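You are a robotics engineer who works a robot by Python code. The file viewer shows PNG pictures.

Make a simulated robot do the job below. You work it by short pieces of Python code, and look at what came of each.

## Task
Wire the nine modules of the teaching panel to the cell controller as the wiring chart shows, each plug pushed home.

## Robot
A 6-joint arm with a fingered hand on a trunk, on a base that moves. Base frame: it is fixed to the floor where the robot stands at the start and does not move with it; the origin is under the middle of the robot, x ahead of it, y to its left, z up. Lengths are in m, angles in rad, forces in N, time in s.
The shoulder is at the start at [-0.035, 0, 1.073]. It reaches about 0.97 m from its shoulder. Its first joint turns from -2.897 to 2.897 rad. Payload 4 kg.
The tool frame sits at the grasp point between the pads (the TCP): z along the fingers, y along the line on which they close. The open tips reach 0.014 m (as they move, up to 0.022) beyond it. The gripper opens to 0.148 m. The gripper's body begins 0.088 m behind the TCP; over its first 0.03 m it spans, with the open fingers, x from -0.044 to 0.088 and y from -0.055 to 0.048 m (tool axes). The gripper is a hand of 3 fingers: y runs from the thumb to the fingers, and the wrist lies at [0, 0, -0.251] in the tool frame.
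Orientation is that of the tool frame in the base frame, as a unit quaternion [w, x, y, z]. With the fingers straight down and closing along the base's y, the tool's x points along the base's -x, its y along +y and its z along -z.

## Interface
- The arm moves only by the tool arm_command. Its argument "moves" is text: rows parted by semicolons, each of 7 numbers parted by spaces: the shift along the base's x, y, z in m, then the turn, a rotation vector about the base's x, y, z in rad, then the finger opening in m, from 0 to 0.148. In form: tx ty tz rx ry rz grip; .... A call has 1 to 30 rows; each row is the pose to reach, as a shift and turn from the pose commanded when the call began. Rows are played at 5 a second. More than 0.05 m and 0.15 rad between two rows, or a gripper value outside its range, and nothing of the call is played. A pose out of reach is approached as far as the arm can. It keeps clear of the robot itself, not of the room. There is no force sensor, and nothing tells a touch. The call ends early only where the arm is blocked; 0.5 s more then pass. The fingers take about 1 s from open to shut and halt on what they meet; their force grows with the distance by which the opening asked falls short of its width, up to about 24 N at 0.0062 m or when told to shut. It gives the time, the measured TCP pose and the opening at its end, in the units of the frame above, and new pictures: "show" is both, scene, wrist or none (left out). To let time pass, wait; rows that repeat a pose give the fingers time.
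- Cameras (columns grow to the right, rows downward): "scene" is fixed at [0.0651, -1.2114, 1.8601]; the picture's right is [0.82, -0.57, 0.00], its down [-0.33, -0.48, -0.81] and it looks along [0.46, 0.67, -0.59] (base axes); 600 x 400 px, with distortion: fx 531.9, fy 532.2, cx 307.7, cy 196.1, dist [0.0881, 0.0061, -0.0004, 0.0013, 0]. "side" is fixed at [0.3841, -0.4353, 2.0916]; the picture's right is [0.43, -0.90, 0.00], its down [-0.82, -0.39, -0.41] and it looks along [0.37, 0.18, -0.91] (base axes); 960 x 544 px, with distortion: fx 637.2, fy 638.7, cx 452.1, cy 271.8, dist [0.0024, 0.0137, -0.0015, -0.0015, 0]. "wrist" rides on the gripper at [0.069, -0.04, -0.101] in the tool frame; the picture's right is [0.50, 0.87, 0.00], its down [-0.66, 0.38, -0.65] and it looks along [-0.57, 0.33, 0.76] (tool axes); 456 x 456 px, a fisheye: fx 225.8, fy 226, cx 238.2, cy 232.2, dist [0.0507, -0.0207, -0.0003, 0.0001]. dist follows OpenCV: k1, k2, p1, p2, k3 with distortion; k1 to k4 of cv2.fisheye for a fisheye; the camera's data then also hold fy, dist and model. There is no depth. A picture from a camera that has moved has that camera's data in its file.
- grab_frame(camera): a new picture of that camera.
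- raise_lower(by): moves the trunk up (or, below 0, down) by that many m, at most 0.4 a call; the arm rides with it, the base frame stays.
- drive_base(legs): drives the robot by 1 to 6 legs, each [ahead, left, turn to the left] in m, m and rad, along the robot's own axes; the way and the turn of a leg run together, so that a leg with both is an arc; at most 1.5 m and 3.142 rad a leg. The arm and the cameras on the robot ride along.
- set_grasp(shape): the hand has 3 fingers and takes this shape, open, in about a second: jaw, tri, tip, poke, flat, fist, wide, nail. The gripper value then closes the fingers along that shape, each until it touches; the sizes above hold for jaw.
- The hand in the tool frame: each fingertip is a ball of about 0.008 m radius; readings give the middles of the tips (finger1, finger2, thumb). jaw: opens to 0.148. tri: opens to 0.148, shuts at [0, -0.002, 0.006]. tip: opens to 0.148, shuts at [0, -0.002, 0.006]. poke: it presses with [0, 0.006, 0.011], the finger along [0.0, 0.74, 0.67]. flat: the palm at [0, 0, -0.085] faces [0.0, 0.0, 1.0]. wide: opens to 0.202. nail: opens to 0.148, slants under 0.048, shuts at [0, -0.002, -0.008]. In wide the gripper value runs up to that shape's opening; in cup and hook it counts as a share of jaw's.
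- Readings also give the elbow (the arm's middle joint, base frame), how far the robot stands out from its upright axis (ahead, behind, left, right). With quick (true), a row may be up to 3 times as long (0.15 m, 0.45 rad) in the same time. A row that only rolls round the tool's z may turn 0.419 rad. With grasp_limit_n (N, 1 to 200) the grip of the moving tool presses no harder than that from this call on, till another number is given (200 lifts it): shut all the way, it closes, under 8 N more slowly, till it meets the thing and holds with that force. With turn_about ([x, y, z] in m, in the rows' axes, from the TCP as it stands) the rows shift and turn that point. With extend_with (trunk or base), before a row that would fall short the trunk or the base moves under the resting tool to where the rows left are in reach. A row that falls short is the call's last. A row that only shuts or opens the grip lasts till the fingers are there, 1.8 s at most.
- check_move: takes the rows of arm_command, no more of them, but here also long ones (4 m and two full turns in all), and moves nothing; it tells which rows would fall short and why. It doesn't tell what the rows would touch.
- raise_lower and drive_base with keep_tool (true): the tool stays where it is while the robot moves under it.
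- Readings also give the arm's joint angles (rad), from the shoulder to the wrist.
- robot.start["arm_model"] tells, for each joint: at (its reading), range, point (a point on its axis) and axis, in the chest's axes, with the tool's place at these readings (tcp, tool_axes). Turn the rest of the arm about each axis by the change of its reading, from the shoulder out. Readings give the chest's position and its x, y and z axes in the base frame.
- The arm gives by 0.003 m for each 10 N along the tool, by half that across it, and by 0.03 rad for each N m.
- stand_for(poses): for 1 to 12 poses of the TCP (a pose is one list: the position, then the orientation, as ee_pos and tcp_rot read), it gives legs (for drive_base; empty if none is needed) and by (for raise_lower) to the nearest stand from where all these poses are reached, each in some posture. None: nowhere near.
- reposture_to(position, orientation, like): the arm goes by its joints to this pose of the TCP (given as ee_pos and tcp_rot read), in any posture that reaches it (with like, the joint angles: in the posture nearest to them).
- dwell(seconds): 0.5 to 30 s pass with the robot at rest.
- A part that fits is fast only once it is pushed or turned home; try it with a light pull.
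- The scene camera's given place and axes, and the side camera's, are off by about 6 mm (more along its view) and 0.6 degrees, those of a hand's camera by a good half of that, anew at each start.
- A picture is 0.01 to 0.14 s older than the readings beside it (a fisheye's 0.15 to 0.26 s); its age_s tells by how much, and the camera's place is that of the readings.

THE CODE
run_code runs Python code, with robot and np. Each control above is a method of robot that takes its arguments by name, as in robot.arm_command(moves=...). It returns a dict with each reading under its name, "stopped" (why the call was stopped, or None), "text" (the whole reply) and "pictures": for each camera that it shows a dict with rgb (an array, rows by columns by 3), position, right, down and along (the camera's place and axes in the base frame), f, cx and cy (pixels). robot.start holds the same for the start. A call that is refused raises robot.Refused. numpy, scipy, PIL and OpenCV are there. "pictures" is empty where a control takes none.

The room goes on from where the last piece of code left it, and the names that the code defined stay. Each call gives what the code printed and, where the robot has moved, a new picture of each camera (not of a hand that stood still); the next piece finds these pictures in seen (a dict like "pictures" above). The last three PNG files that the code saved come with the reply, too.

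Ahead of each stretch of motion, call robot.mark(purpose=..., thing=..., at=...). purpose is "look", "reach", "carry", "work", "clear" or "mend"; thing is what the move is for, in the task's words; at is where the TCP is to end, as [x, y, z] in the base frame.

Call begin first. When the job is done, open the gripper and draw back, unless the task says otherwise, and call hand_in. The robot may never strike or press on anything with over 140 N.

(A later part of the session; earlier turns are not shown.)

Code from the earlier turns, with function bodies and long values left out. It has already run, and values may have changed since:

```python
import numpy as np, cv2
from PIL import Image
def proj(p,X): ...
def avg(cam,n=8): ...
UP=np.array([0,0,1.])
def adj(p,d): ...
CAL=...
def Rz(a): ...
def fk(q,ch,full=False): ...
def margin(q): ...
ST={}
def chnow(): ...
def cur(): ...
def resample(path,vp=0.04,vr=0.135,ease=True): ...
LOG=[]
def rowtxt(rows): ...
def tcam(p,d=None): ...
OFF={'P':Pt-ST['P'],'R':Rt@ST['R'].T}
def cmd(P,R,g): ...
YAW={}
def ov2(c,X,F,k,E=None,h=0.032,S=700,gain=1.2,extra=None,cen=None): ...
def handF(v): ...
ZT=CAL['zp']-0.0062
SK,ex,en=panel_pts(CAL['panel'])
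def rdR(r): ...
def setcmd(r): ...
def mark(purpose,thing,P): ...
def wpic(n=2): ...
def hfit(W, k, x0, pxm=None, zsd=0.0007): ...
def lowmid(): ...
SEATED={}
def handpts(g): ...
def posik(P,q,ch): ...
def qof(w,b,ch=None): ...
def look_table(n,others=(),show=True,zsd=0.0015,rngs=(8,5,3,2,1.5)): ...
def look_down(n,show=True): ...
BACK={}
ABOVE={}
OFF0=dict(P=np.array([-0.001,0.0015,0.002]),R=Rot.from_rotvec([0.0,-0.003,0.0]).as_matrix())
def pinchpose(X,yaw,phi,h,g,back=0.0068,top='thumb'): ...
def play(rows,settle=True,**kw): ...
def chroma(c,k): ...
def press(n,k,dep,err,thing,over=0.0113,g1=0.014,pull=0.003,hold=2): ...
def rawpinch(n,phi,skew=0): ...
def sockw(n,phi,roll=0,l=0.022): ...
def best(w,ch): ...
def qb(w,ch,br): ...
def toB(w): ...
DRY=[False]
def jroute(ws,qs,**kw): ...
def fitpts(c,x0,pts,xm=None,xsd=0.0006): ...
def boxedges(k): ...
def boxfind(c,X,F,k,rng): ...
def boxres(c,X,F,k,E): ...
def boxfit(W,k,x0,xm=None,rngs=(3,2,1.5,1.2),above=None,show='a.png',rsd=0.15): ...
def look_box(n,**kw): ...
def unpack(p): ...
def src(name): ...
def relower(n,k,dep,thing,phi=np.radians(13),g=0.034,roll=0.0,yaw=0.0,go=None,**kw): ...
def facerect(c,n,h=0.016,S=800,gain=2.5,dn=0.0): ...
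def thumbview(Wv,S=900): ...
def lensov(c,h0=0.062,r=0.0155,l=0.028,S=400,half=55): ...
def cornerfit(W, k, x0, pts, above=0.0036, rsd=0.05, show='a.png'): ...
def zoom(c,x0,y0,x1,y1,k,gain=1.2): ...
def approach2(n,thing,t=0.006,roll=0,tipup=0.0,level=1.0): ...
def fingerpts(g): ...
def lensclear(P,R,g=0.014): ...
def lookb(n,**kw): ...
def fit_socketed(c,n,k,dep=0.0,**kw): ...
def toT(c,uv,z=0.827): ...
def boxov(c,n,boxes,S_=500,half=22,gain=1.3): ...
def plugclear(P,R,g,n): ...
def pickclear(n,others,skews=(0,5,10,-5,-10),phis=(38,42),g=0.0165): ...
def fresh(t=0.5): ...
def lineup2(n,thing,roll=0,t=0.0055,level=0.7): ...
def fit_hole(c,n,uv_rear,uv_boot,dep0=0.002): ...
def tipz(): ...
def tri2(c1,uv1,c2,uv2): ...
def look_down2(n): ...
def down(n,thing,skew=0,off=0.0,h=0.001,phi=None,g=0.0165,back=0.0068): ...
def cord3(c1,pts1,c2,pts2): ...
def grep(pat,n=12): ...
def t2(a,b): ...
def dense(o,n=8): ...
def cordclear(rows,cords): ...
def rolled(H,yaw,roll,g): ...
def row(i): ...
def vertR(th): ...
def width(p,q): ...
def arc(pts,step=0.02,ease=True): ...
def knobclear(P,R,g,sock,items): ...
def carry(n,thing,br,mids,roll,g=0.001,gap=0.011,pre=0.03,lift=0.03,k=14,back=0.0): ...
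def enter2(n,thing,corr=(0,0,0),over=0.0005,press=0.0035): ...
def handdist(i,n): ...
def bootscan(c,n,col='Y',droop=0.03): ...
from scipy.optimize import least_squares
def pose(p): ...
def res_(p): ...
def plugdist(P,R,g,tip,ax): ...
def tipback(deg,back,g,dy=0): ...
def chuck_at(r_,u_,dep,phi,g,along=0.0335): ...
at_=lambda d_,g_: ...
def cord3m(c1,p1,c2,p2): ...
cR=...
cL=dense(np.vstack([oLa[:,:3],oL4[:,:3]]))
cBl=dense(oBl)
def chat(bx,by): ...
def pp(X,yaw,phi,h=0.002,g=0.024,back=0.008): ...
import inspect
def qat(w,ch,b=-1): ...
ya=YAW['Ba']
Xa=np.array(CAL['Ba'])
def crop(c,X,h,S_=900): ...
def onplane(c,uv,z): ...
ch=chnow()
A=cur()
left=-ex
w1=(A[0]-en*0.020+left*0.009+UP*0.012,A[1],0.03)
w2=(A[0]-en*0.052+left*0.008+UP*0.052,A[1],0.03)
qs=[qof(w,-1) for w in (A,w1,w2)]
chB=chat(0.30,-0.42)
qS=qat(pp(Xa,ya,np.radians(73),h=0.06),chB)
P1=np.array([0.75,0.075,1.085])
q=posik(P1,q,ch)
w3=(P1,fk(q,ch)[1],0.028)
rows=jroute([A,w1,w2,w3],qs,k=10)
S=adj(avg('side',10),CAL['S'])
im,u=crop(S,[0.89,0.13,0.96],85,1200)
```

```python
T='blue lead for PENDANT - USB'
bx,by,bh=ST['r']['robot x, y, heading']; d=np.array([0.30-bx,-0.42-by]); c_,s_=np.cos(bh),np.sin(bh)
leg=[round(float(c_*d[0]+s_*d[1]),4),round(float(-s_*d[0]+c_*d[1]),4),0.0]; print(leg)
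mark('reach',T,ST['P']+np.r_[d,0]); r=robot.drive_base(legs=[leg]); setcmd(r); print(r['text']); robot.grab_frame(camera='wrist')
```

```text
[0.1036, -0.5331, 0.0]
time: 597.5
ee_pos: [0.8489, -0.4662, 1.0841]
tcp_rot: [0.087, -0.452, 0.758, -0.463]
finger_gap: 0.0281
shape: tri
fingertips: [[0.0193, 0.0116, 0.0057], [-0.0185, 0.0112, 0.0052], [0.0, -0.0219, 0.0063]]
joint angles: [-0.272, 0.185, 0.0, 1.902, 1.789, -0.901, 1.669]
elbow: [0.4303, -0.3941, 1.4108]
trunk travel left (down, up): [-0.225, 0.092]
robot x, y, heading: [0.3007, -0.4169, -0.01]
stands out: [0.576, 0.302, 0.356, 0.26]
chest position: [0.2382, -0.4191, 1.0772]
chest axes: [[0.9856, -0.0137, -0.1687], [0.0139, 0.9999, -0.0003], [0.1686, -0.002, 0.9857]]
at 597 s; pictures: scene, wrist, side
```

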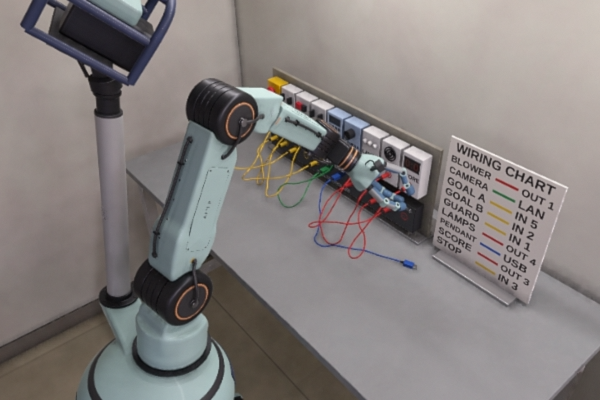

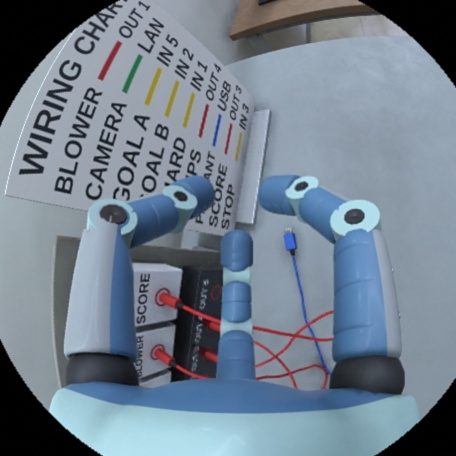

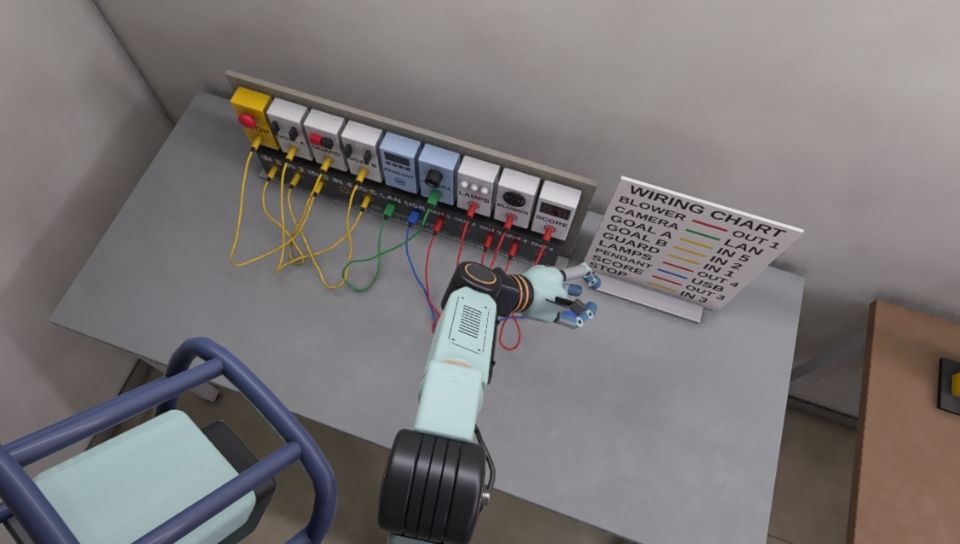

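```python
print(CAL['zp'],ZT,OFF,OFF0,BACK,ABOVE)
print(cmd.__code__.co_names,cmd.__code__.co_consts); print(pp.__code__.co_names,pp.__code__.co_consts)
src('tipz'); src('look_table'); src('lowmid')
OFF['P']=np.array([0.001,0.001,0.004]); OFF['R']=np.eye(3)
for ph in (38,73):
    w=pp(Xa,ya,np.radians(ph),h=0.002,g=0.024); X,rad=handpts(0.024); print(np.round(w[0],4),np.round(w[0]+X[[0,4,8]]@w[1].T,4))
w=pinchpose(Xa,ya,np.radians(38),0.002,0.024,back=0.008); print(np.round(w[0]+X[[0,4,8]]@w[1].T,4))
# earlier box picks in the log
for i,l in enumerate(LOG):
    if l[0][2]<0.84 and abs(l[2]-0.022)<1e-4:
        for j in (i,i+1,i+2):
            L=LOG[j]; r_=L[3]; R_=rdR(r_); tp=np.array(r_['ee_pos'])+np.array(r_['fingertips'])@R_.T
            print(j,r_['time'],np.round(L[0],4),L[2],r_['finger_gap'],np.round(tp[:,2],4),np.round(np.array(r_['fingertips'])*1e3,1).tolist())
```

```text
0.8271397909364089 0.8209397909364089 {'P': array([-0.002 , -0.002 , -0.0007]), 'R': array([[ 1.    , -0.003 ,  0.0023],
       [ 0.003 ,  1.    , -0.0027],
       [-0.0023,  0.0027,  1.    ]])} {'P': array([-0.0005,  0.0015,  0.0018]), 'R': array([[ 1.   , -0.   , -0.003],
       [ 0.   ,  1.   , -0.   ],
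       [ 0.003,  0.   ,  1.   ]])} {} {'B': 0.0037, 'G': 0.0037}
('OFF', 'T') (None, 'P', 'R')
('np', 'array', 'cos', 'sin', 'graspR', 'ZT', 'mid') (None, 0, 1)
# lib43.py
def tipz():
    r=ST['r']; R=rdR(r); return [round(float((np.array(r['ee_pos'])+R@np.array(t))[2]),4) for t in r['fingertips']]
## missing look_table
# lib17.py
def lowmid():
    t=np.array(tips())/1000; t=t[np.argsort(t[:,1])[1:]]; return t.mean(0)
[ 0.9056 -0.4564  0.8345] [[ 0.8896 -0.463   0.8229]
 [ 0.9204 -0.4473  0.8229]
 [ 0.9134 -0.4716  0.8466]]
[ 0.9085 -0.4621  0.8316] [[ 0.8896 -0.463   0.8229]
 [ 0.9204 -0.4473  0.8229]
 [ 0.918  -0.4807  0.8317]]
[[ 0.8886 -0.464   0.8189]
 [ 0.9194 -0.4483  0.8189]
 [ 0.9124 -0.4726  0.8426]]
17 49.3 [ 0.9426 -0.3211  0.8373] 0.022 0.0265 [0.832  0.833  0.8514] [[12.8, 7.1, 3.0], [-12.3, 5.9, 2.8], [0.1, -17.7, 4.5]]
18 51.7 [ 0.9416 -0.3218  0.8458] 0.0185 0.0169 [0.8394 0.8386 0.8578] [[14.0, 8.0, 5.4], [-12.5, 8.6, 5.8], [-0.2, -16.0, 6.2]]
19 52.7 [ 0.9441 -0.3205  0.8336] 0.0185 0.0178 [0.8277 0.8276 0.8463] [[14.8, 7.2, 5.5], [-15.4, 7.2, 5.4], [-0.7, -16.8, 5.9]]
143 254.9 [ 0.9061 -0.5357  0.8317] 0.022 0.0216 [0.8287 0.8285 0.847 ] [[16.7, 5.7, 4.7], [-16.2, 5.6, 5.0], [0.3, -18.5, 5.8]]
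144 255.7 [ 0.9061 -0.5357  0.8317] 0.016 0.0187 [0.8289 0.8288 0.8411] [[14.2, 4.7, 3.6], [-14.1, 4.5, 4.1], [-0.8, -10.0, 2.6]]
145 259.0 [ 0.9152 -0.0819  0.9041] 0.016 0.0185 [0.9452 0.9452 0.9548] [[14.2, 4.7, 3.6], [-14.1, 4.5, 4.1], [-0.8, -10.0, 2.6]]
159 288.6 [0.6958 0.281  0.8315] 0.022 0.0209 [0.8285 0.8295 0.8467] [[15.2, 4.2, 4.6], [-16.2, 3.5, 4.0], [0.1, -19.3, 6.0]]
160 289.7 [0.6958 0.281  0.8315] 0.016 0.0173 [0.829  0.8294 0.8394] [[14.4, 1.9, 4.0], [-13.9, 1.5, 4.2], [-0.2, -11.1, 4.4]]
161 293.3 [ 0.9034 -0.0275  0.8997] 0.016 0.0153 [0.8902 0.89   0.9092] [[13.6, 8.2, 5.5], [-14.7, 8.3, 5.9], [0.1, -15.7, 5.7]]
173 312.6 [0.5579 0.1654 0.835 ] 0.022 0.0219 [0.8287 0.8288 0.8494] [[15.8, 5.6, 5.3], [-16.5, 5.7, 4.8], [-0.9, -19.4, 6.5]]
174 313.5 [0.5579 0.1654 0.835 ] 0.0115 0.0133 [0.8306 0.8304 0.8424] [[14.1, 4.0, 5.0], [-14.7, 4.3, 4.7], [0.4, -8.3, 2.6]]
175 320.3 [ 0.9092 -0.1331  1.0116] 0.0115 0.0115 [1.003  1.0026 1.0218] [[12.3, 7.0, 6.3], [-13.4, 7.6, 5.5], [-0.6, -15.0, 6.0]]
at 597 s; pictures: none, as the robot has not moved
```

```python
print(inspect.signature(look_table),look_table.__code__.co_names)
ch=chnow(); A=cur(); A=(A[0],A[1],0.028); ST['g']=0.028
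PHS=np.radians(73); yS=ya+np.radians(2)
H=pp(Xa,yS,PHS,h=0.040,g=0.028,back=0.004); H1=(H[0]+np.array([-0.008,-0.018,0.075]),H[1],0.028)
qs=[qof(w,-1) for w in (A,H1,H)]; print(np.round(qs,2))
DRY[0]=True; rows=jroute([A,H1,H],qs,k=14); DRY[0]=False
cc=cordclear(rows,[cR,cL,cBl]); print(cc)
G=pp(Xa,yS,PHS,h=0.008,g=0.028,back=0.007); print(cordclear([G],[cR]), np.round(qof(G,-1),2))
for r_ in rows: print(np.round(r_[0],3),np.round(r_[1][:,2],2))
print(robot.check_move(moves=rowtxt(rows+[G]))['text'])
```

```text
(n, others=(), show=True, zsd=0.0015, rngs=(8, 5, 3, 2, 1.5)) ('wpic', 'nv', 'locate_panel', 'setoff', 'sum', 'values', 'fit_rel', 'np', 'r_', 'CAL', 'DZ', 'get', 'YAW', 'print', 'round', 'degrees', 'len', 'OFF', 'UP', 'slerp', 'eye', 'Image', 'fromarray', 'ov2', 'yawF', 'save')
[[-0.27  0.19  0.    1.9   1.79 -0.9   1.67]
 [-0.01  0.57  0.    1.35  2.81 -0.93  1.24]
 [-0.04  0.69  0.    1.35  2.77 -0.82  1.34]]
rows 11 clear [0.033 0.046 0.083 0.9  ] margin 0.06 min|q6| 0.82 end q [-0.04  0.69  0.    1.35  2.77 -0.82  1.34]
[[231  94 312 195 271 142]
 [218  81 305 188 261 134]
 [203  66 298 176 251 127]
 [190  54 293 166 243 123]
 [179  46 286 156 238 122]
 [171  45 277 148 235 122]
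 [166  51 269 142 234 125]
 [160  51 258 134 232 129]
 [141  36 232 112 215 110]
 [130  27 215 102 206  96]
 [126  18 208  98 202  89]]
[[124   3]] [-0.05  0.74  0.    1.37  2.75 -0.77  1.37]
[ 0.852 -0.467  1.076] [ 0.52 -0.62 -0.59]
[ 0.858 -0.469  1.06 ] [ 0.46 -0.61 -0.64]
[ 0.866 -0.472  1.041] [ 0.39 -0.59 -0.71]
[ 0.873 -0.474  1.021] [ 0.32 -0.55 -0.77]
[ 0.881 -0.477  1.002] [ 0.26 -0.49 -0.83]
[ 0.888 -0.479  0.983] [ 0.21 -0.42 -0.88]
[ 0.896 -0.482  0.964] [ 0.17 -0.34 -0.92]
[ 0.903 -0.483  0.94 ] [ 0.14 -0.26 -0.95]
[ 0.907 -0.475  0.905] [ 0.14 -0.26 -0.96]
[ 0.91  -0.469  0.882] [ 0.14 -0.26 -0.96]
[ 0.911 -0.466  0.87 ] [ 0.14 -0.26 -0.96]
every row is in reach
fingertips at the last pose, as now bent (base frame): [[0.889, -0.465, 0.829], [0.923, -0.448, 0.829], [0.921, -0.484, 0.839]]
at 597 s; pictures: scene, wrist, side
```

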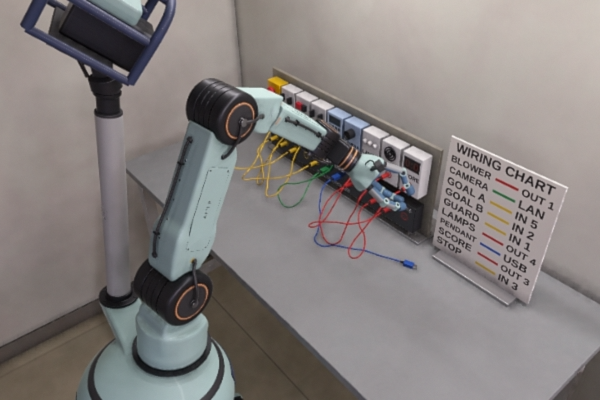

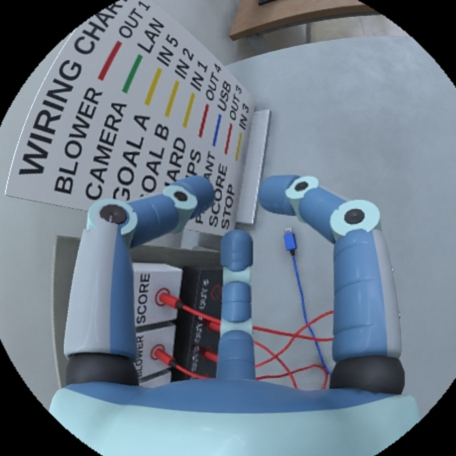

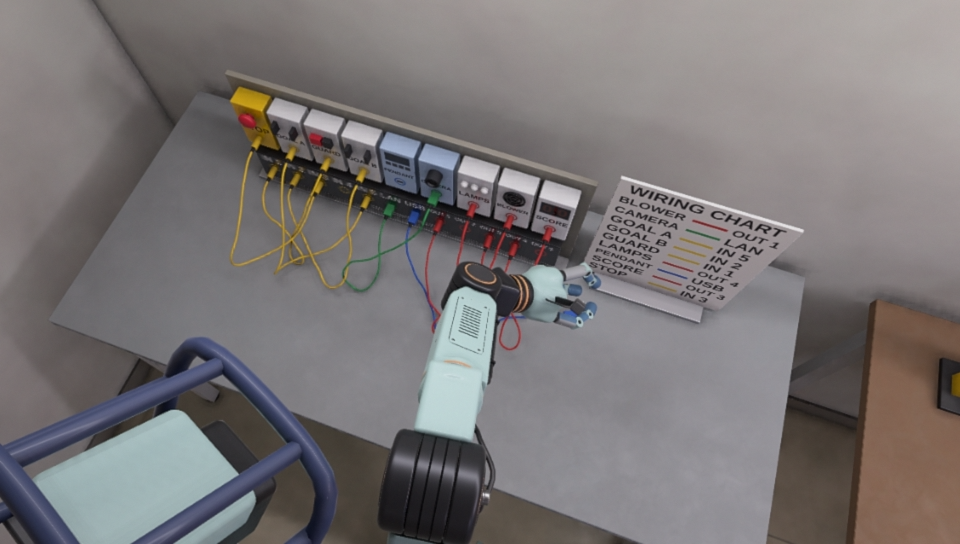

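```python
q1=qs[1].copy(); q1[4:]=[2.68,-0.88,1.36]; q1=posik(H1[0],q1,ch); H1=(H1[0],fk(q1,ch)[1],0.028); qs[1]=q1
rows=jroute([A,H1,H],qs,k=14); print(cordclear(rows,[cR]).min(0))
mark('reach',T,H[0]); r=play(rows,grasp_limit_n=7.9); fresh()
OFF['P']=np.array([0.0,0.0,0.0]); OFF['R']=np.eye(3)
print(look_table('Ba')); print(OFF)
```

```text
rows 10 clear [0.033 0.046 0.083 0.901] margin 0.09 min|q6| 0.82 end q [-0.04  0.69  0.    1.35  2.77 -0.82  1.34]
[126  18]
t 599.9 err [-0.4 -2.  -0.5] [-0.  2.  1.] gap 0.0281 tips [[19.3, 11.6, 5.7], [-18.5, 11.2, 5.2], [0.0, -21.9, 6.3]] q [-0.04, 0.7, 0.0, 1.35, 2.77, -0.82, 1.33]
W238 sd [3. 3. 3. 6. 6. 6.] {} med 0.00
true-cmd mm [ 1.   0.2 -0.5] mrad [-0.4  2.1  2.2]
W238 Ba shift [ 0.9  1.  -1.1] yaw -64.0 (was -63.1) sd [0.3 0.3 0.8 6.3] med 0.14 96
Traceback (most recent call last):
  File "code451", line 5, in <module>
    print(look_table('Ba')); print(OFF)
          ~~~~~~~~~~^^^^^^
  File "code126", line 12, in look_table
    if show: Image.fromarray(ov2(c,X,yawF(y),k,E,S=500,h=0.04,gain=1.5)).save('a.png')
                             ~~~^^^^^^^^^^^^^^^^^^^^^^^^^^^^^^^^^^^^^^^
TypeError: crop() got an unexpected keyword argument 'gain'
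at 600 s; pictures: scene, wrist, side
```

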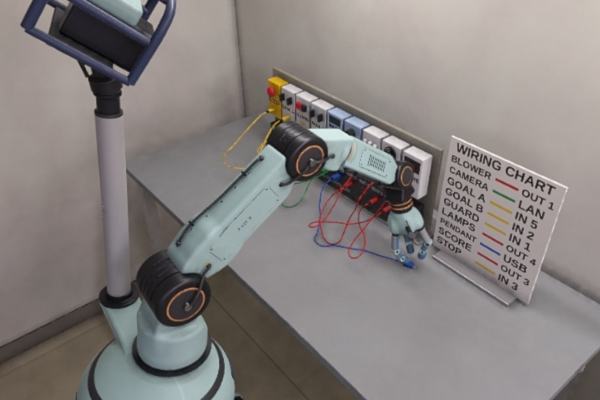

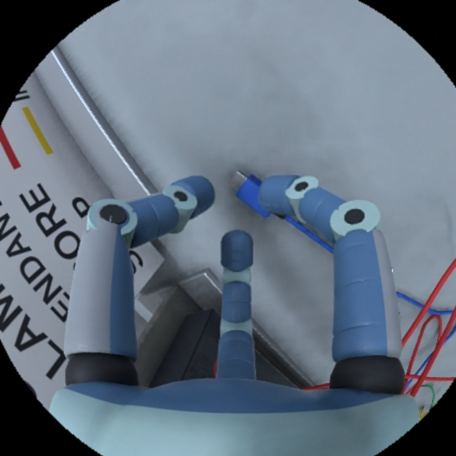

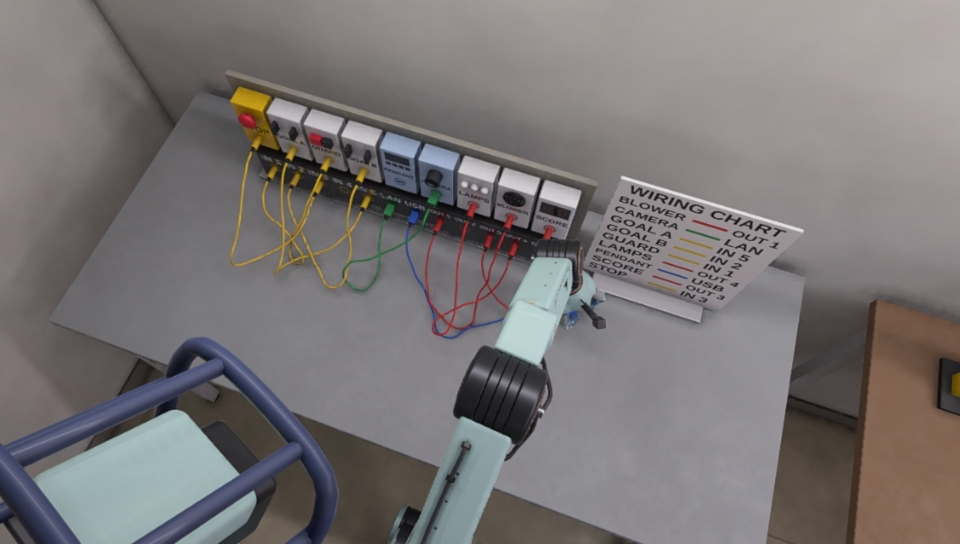

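```python
mycrop=crop
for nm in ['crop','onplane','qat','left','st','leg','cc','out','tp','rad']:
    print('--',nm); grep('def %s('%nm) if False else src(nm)
```

```text
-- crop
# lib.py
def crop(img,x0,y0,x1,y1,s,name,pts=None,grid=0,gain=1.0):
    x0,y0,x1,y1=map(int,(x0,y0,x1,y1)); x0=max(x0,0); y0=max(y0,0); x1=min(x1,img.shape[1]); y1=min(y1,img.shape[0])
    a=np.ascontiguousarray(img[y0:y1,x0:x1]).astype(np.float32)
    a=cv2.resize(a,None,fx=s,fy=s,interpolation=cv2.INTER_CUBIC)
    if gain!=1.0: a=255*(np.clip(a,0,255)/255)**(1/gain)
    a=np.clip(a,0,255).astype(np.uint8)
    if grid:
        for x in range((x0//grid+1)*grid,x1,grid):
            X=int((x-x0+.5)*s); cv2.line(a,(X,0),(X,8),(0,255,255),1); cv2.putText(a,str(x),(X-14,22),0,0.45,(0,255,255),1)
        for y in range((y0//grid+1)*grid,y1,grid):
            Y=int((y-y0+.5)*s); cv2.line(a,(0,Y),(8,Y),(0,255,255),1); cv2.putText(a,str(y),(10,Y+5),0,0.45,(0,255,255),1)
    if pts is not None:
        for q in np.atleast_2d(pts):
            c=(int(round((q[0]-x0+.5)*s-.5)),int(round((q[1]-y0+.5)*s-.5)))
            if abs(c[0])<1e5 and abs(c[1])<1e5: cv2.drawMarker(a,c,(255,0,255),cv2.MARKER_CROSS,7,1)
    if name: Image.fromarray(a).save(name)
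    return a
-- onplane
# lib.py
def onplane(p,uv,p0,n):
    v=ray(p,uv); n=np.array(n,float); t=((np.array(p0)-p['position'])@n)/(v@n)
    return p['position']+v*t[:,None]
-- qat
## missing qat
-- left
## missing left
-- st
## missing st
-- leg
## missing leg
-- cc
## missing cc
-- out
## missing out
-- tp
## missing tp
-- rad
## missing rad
at 600 s; pictures: none, as the robot has not moved
```

```python
import ast,os,glob
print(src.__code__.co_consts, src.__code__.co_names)
def restore(name,fn='lib.py'):
    t=open(fn).read()
    for nd in ast.parse(t).body:
        if isinstance(nd,ast.FunctionDef) and nd.name==name: code=ast.get_source_segment(t,nd)
    exec(code,globals())
restore('crop'); restore('onplane')
print(CAL['Ba'],np.degrees(YAW['Ba']))
print(look_table('Ba')); print(OFF); print(CAL['Ba'],np.degrees(YAW['Ba']))
```

```text
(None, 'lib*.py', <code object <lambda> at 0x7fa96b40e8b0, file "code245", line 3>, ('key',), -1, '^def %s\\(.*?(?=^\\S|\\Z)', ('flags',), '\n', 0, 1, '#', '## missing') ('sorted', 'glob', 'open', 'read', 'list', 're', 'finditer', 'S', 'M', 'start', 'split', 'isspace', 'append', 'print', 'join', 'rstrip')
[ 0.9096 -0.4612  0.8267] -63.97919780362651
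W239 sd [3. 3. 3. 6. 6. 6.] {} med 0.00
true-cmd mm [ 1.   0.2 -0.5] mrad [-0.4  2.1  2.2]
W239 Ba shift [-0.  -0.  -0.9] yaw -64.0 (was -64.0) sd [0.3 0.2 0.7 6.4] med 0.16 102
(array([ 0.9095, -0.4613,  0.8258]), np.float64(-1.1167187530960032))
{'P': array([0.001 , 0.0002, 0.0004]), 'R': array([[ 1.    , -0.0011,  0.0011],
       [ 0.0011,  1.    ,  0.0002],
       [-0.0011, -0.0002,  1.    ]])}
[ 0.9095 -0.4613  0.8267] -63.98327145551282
at 600 s; pictures: a.png
```

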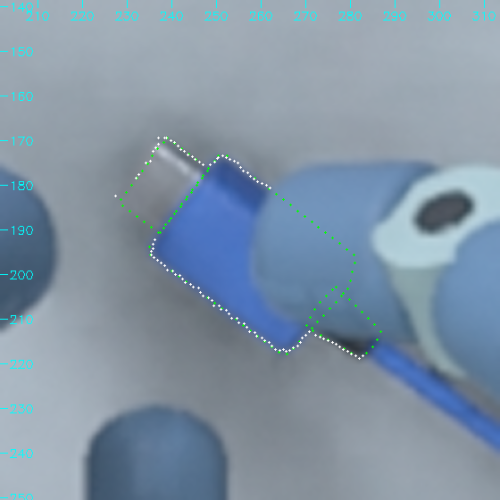

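```python
Xa=np.array(CAL['Ba']); ya=YAW['Ba']
G=pp(Xa,ya,PHS,h=0.0078,g=0.028,back=0.007); G=cmd(*G); print(np.round(qof(G,-1),2),cordclear([G],[cR]))
A=cur(); Gm=(G[0]+UP*0.016,G[1],0.028); Gn=(G[0]+UP*0.005,G[1],0.028)
mark('reach',T,G[0]); r=play([Gm,Gn,G]); fresh(); print(tipz())
x,d,ne=look_down('Ba')
```

```text
[-0.05  0.75  0.    1.36  2.74 -0.79  1.43] [[121   1]]
t 601.3 err [ 1.8 -1.   1.6] [ 2.  2. -0.] gap 0.0281 tips [[19.3, 11.5, 5.9], [-18.5, 11.2, 5.2], [0.0, -21.9, 6.3]] q [-0.05, 0.75, 0.0, 1.35, 2.75, -0.79, 1.42]
[0.8299, 0.8307, 0.8392]
grip fit [ 0.4  4.8 11.8] [72.5  0.8  0.3] pivot [ 0.5 10.2 10.1] n 105 med 0.16
tips mid rel. plug: along -8.1 left 0.1 above 4.0
at 602 s; pictures: scene, wrist, side, d.png
```

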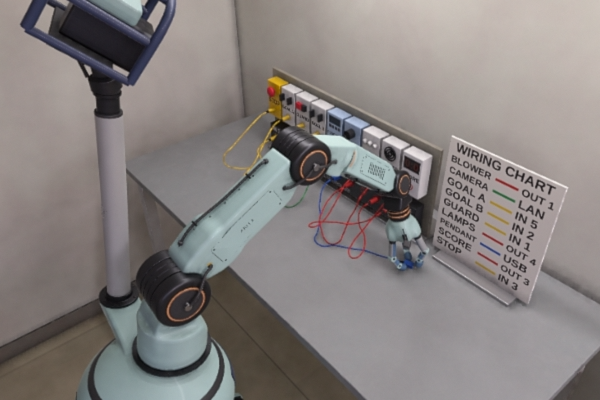

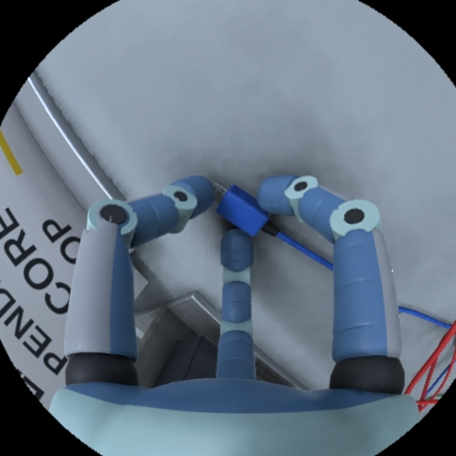

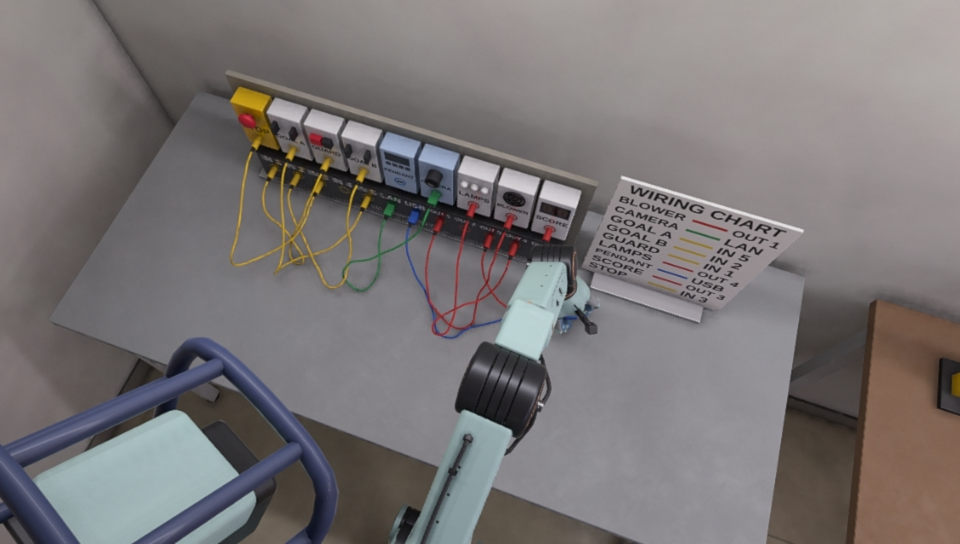

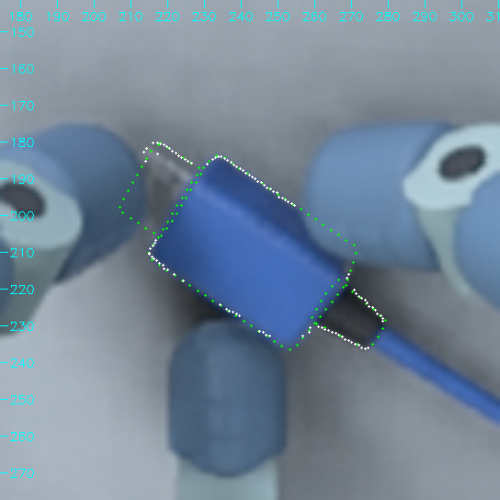

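```python
G2=(ST['P']-UP*0.0015,ST['R'].copy(),0.028); G3=(G2[0],G2[1],0.012)
mark('reach',T,G3[0]); r=play([G2,G3],grasp_limit_n=6); fresh(); print(tipz())
x,d,ne=look_down('Ba')
```

```text
t 602.8 err [ 1.1 -0.6  1.3] [ 2.  2. -0.] gap 0.0195 tips [[14.8, 7.7, 4.7], [-13.6, 8.3, 5.1], [0.5, -15.9, 4.8]] q [-0.05, 0.75, 0.0, 1.35, 2.74, -0.79, 1.42]
[0.8303, 0.8297, 0.8371]
grip fit [ 0.2  4.8 10.2] [72.6 -0.4  0.2] pivot [ 0.2 10.2  8.5] n 80 med 0.18
tips mid rel. plug: along -4.6 left -0.4 above 4.1
at 603 s; pictures: scene, wrist, side, d.png
```

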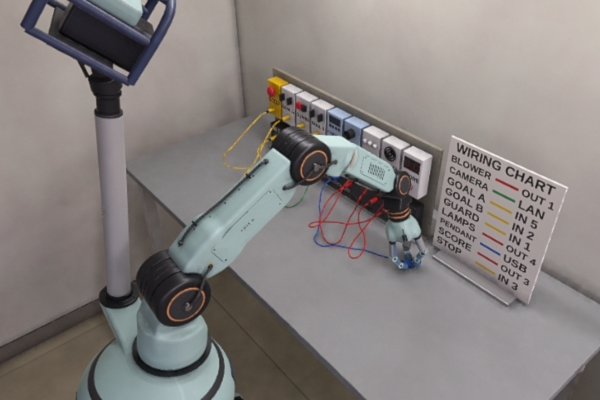

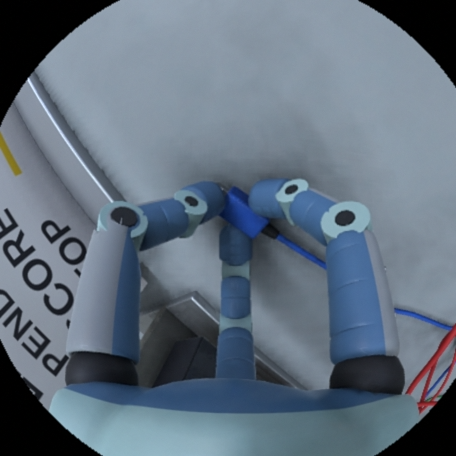

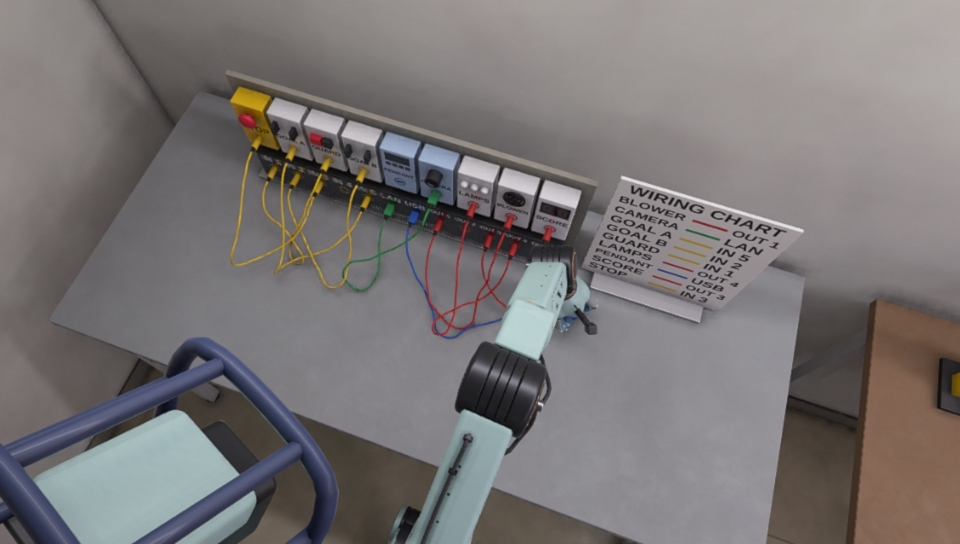

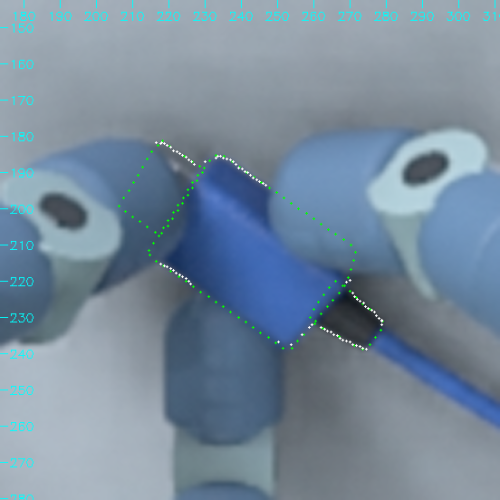

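```python
A=cur(); g=0.012
def rotz_about(Wp,Xc,ang,Xn):
    Rr=Rz(ang); return (np.r_[Xn[:2],Xc[2]]+Rr@(Wp[0]-Xc),Rr@Wp[1],Wp[2])
Xc=Xa.copy(); Xn=np.array([0.72,-0.46,Xa[2]]); dyaw=np.radians(-70)-ya
path=[]
for t in np.linspace(0,1,60):
    X=Xc+(Xn-Xc)*t+np.array([0,-0.014,0])*np.sin(np.pi*t)**1.0; w=rotz_about(A,Xc,dyaw*t,X)
    path.append((w[0]+UP*0.004*min(1,t*25),w[1],g))
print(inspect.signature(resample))
rows=resample(path,0.024,0.1,ease=True)
print(len(rows),cordclear(rows,[cR,cL,cBl]).T)
for r_ in rows: print(np.round(r_[0],4),'%.2f'%margin(qof(r_,-1)))
low=cmd(*pp(Xn,np.radians(-70),np.radians(38),h=0.0035,g=0.024,back=0.007)); print(np.round(qof(low,-1),2),cordclear([low],[cR,cL,cBl]))
```

```text
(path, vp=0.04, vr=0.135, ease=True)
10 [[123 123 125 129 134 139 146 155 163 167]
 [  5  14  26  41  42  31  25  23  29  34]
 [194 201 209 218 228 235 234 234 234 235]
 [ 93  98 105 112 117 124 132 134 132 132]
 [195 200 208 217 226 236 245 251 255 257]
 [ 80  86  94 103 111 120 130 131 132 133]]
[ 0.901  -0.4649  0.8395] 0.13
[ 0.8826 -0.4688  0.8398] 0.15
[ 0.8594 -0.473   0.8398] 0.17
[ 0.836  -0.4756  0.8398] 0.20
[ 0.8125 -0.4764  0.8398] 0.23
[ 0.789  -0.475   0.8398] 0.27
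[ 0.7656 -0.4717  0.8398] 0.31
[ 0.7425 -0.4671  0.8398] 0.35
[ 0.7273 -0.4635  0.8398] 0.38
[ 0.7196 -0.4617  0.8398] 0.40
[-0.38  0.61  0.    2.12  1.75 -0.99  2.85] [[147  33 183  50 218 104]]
at 603 s; pictures: none, as the robot has not moved
```

```python
r0=(A[0]+np.array([-0.002,-0.0005,0.0025]),A[1],g)
rows2=[r0]+rows[:-2]+[(rows[-2][0]-UP*0.0015,rows[-2][1],g),(rows[-1][0]-UP*0.004,rows[-1][1],g)]
mark('carry',T,rows2[-1][0]); r=play(rows2); fresh(); print(tipz())
CAL['Ba']=Xn.copy(); YAW['Ba']=np.radians(-70)
W=wpic(); xh,E=hfit(W,'B',x); Fh=handF(xh[3:]); print('tips rel',np.round(Fh.T@(lowmid()-xh[:3])*1e3,1))
Image.fromarray(ov2(tcam(W),xh[:3],Fh,'B',E,S=600,h=0.04,gain=1.5)).save('d.png')
```

```text
t 606.0 err [0.9 0.7 2.8] [ 1. -8.  1.] gap 0.0185 tips [[14.8, 5.6, 5.4], [-14.1, 6.1, 5.0], [0.0, -12.1, 3.7]] q [-0.08, 0.4, 0.0, 2.1, 2.45, -0.48, 1.91]
[0.8317, 0.8321, 0.8386]
grip fit [-0.3  3.4 10.9] [72.  -2.1  0.1] pivot [-0.5  8.9  9.1] n 75 med 0.14
tips rel [-4.  -0.8  4.7]
at 606 s; pictures: scene, wrist, side, d.png
```

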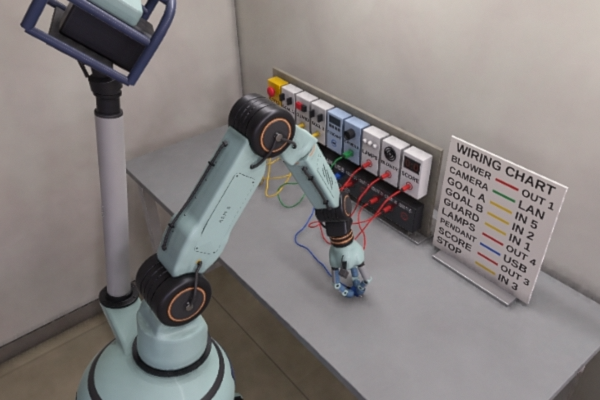

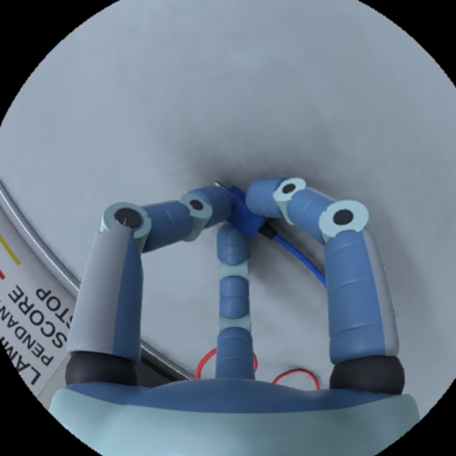

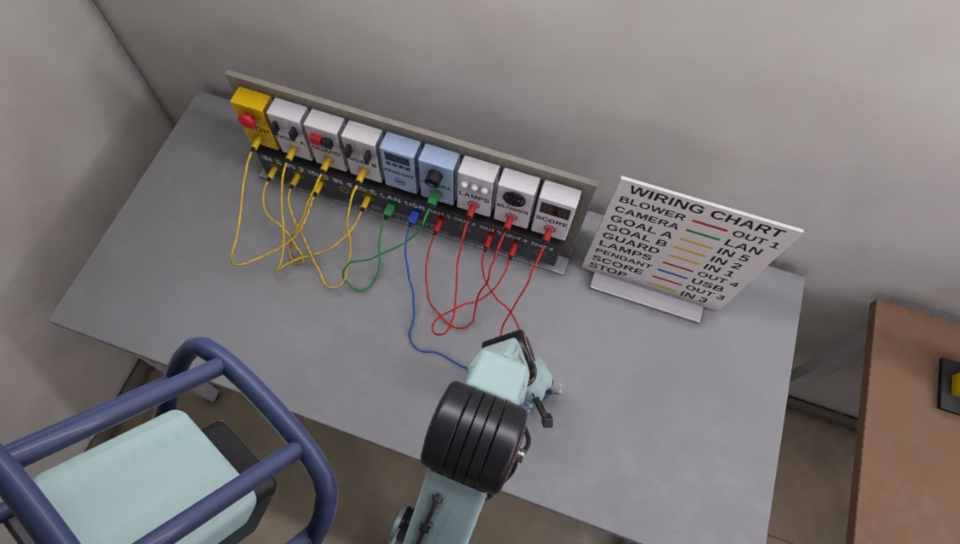

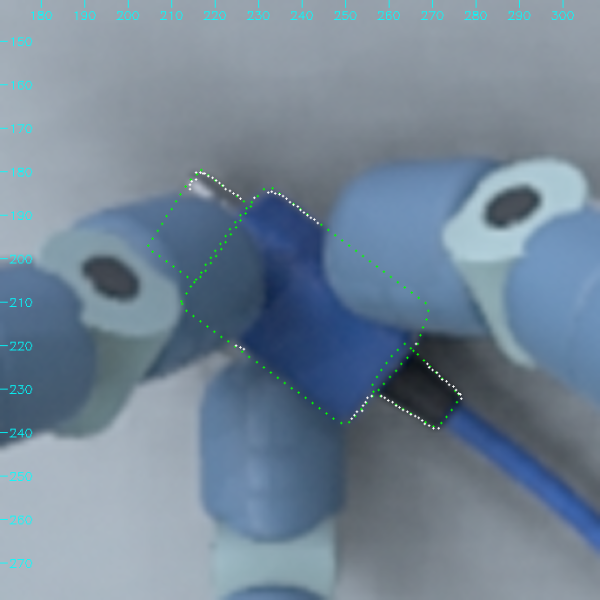

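```python
r=ST['r']; Pt=np.array(r['ee_pos']); Rt=rdR(r); Xp=Pt+Rt@xh[:3]; Fp=Rt@handF(xh[3:]); yp=np.arctan2(Fp[1,0],Fp[0,0]); print(np.round(Xp,4),np.degrees(yp),np.degrees(np.arcsin(Fp[2,0])))
CAL['Ba']=np.r_[Xp[:2],0.8267]; YAW['Ba']=yp
OFF['P']=np.array([0.0008,0.0005,0.002]); OFF['R']=np.eye(3)
O=(ST['P'].copy(),ST['R'].copy(),0.027)
rows=[O]
phs=[69,62,54.5,47,41,38]; hs=[0.0105,0.0105,0.0105,0.010,0.0085,0.0055]; gs=[0.027]*3+[0.026,0.025,0.024]
for ph,h,g in zip(phs,hs,gs): rows.append(cmd(*pp(CAL['Ba'],yp,np.radians(ph),h=h,g=g,back=0.0078)))
rows=[(a,b,0.027 if i<4 else 0.024) for i,(a,b,c) in enumerate(rows)]
for r_ in rows: print(np.round(r_[0],4),r_[2],np.round(qof(r_,-1),2))
print(cordclear(rows,[cR,cL,cBl]).min(0))
mark('reach',T,rows[-1][0]); r=play(rows); fresh(); print(tipz())
x,d,ne=look_down('Ba')
```

```text
[ 0.7206 -0.4608  0.8272] -72.0359366132081 -0.881983260352809
[ 0.7196 -0.4617  0.8358] 0.027 [-0.08  0.41  0.    2.09  2.46 -0.48  1.9 ]
[ 0.7198 -0.4614  0.8389] 0.027 [-0.12  0.41  0.    2.1   2.33 -0.53  2.09]
[ 0.7194 -0.4602  0.8398] 0.027 [-0.19  0.44  0.    2.11  2.11 -0.61  2.34]
[ 0.719  -0.4589  0.8406] 0.027 [-0.25  0.47  0.    2.12  1.96 -0.72  2.54]
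[ 0.7185 -0.4573  0.8405] 0.024 [-0.32  0.53  0.    2.12  1.86 -0.85  2.69]
[ 0.7181 -0.456   0.8391] 0.024 [-0.36  0.58  0.    2.11  1.81 -0.95  2.78]
[ 0.7178 -0.4553  0.836 ] 0.024 [-0.38  0.62  0.    2.1   1.79 -1.01  2.83]
[145  28 179  46 215 101]
t 609.0 err [-0.1 -0.1  2.6] [-3. -5. -3.] gap 0.0239 tips [[16.5, 8.2, 4.3], [-16.7, 7.8, 5.1], [-0.7, -19.9, 6.5]] q [-0.38, 0.62, 0.0, 2.1, 1.79, -1.01, 2.83]
[0.8299, 0.8299, 0.8509]
grip fit [1.1 8.7 9.7] [37.5 -2.7 -0.2] pivot [ 0.8 12.2  5.2] n 65 med 0.40
tips mid rel. plug: along -3.6 left 1.0 above 3.6
at 609 s; pictures: scene, wrist, side, d.png
```

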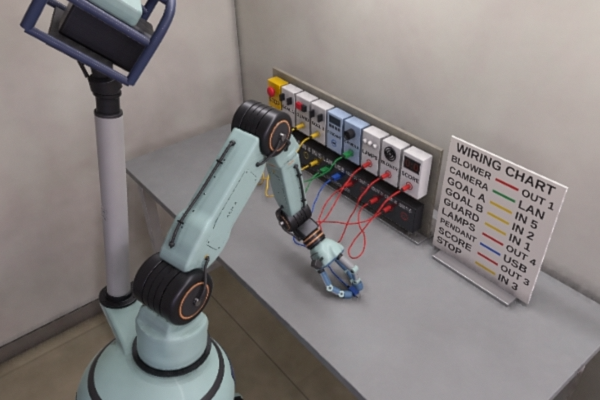

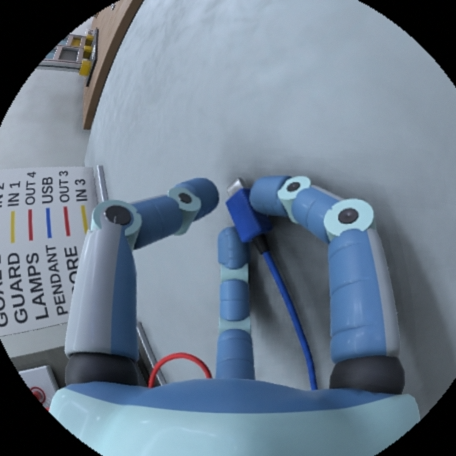

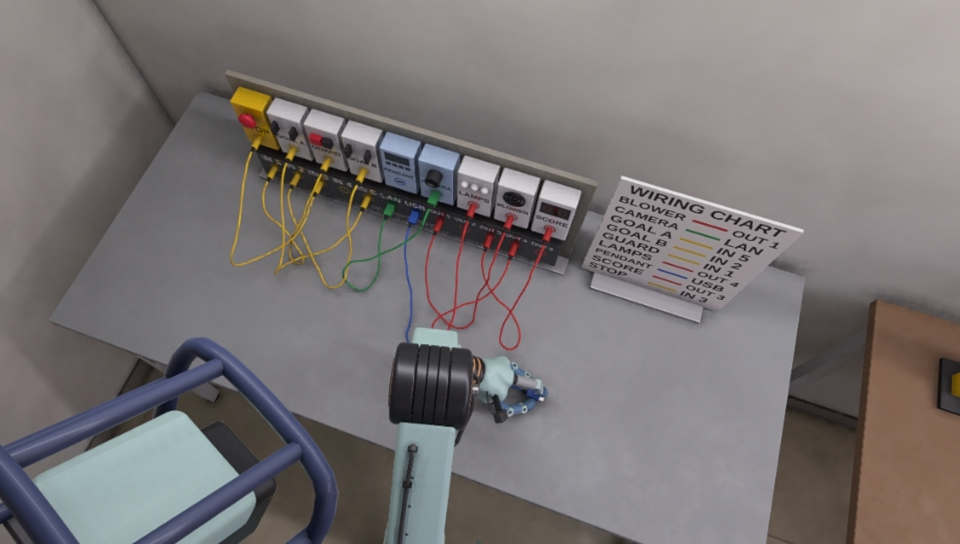

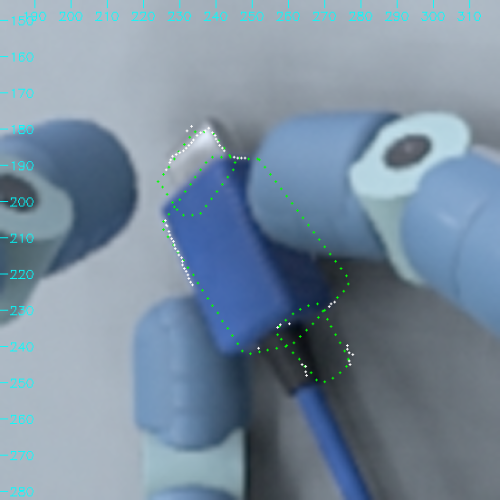

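```python
W=wpic(4); crop(W['rgb'],205,165,295,275,10,'a.png',grid=10,gain=1.6)
S=adj(avg('side',8),CAL['S']); crop(S['rgb'],490,365,570,425,12,'b.png',grid=10,gain=1.4)
C=adj(avg('scene',8),CAL['C']); crop(C['rgb'],320,260,380,310,16,'c.png',grid=10,gain=1.4)
src('hfit')
```

```text
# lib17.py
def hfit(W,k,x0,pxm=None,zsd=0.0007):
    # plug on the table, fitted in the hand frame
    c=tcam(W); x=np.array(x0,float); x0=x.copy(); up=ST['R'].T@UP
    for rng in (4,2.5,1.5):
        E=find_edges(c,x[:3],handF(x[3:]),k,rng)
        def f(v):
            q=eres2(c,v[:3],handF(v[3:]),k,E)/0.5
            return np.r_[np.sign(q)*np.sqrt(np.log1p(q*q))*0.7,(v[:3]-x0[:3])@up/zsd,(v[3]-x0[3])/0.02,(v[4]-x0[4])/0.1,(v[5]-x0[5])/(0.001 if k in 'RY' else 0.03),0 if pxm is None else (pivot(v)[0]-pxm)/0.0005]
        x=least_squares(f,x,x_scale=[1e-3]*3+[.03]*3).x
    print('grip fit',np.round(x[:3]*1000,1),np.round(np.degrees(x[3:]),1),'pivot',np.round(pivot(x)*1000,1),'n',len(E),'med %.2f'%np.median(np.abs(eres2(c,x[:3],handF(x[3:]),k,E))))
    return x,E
at 609 s; pictures: a.png, b.png, c.png
```

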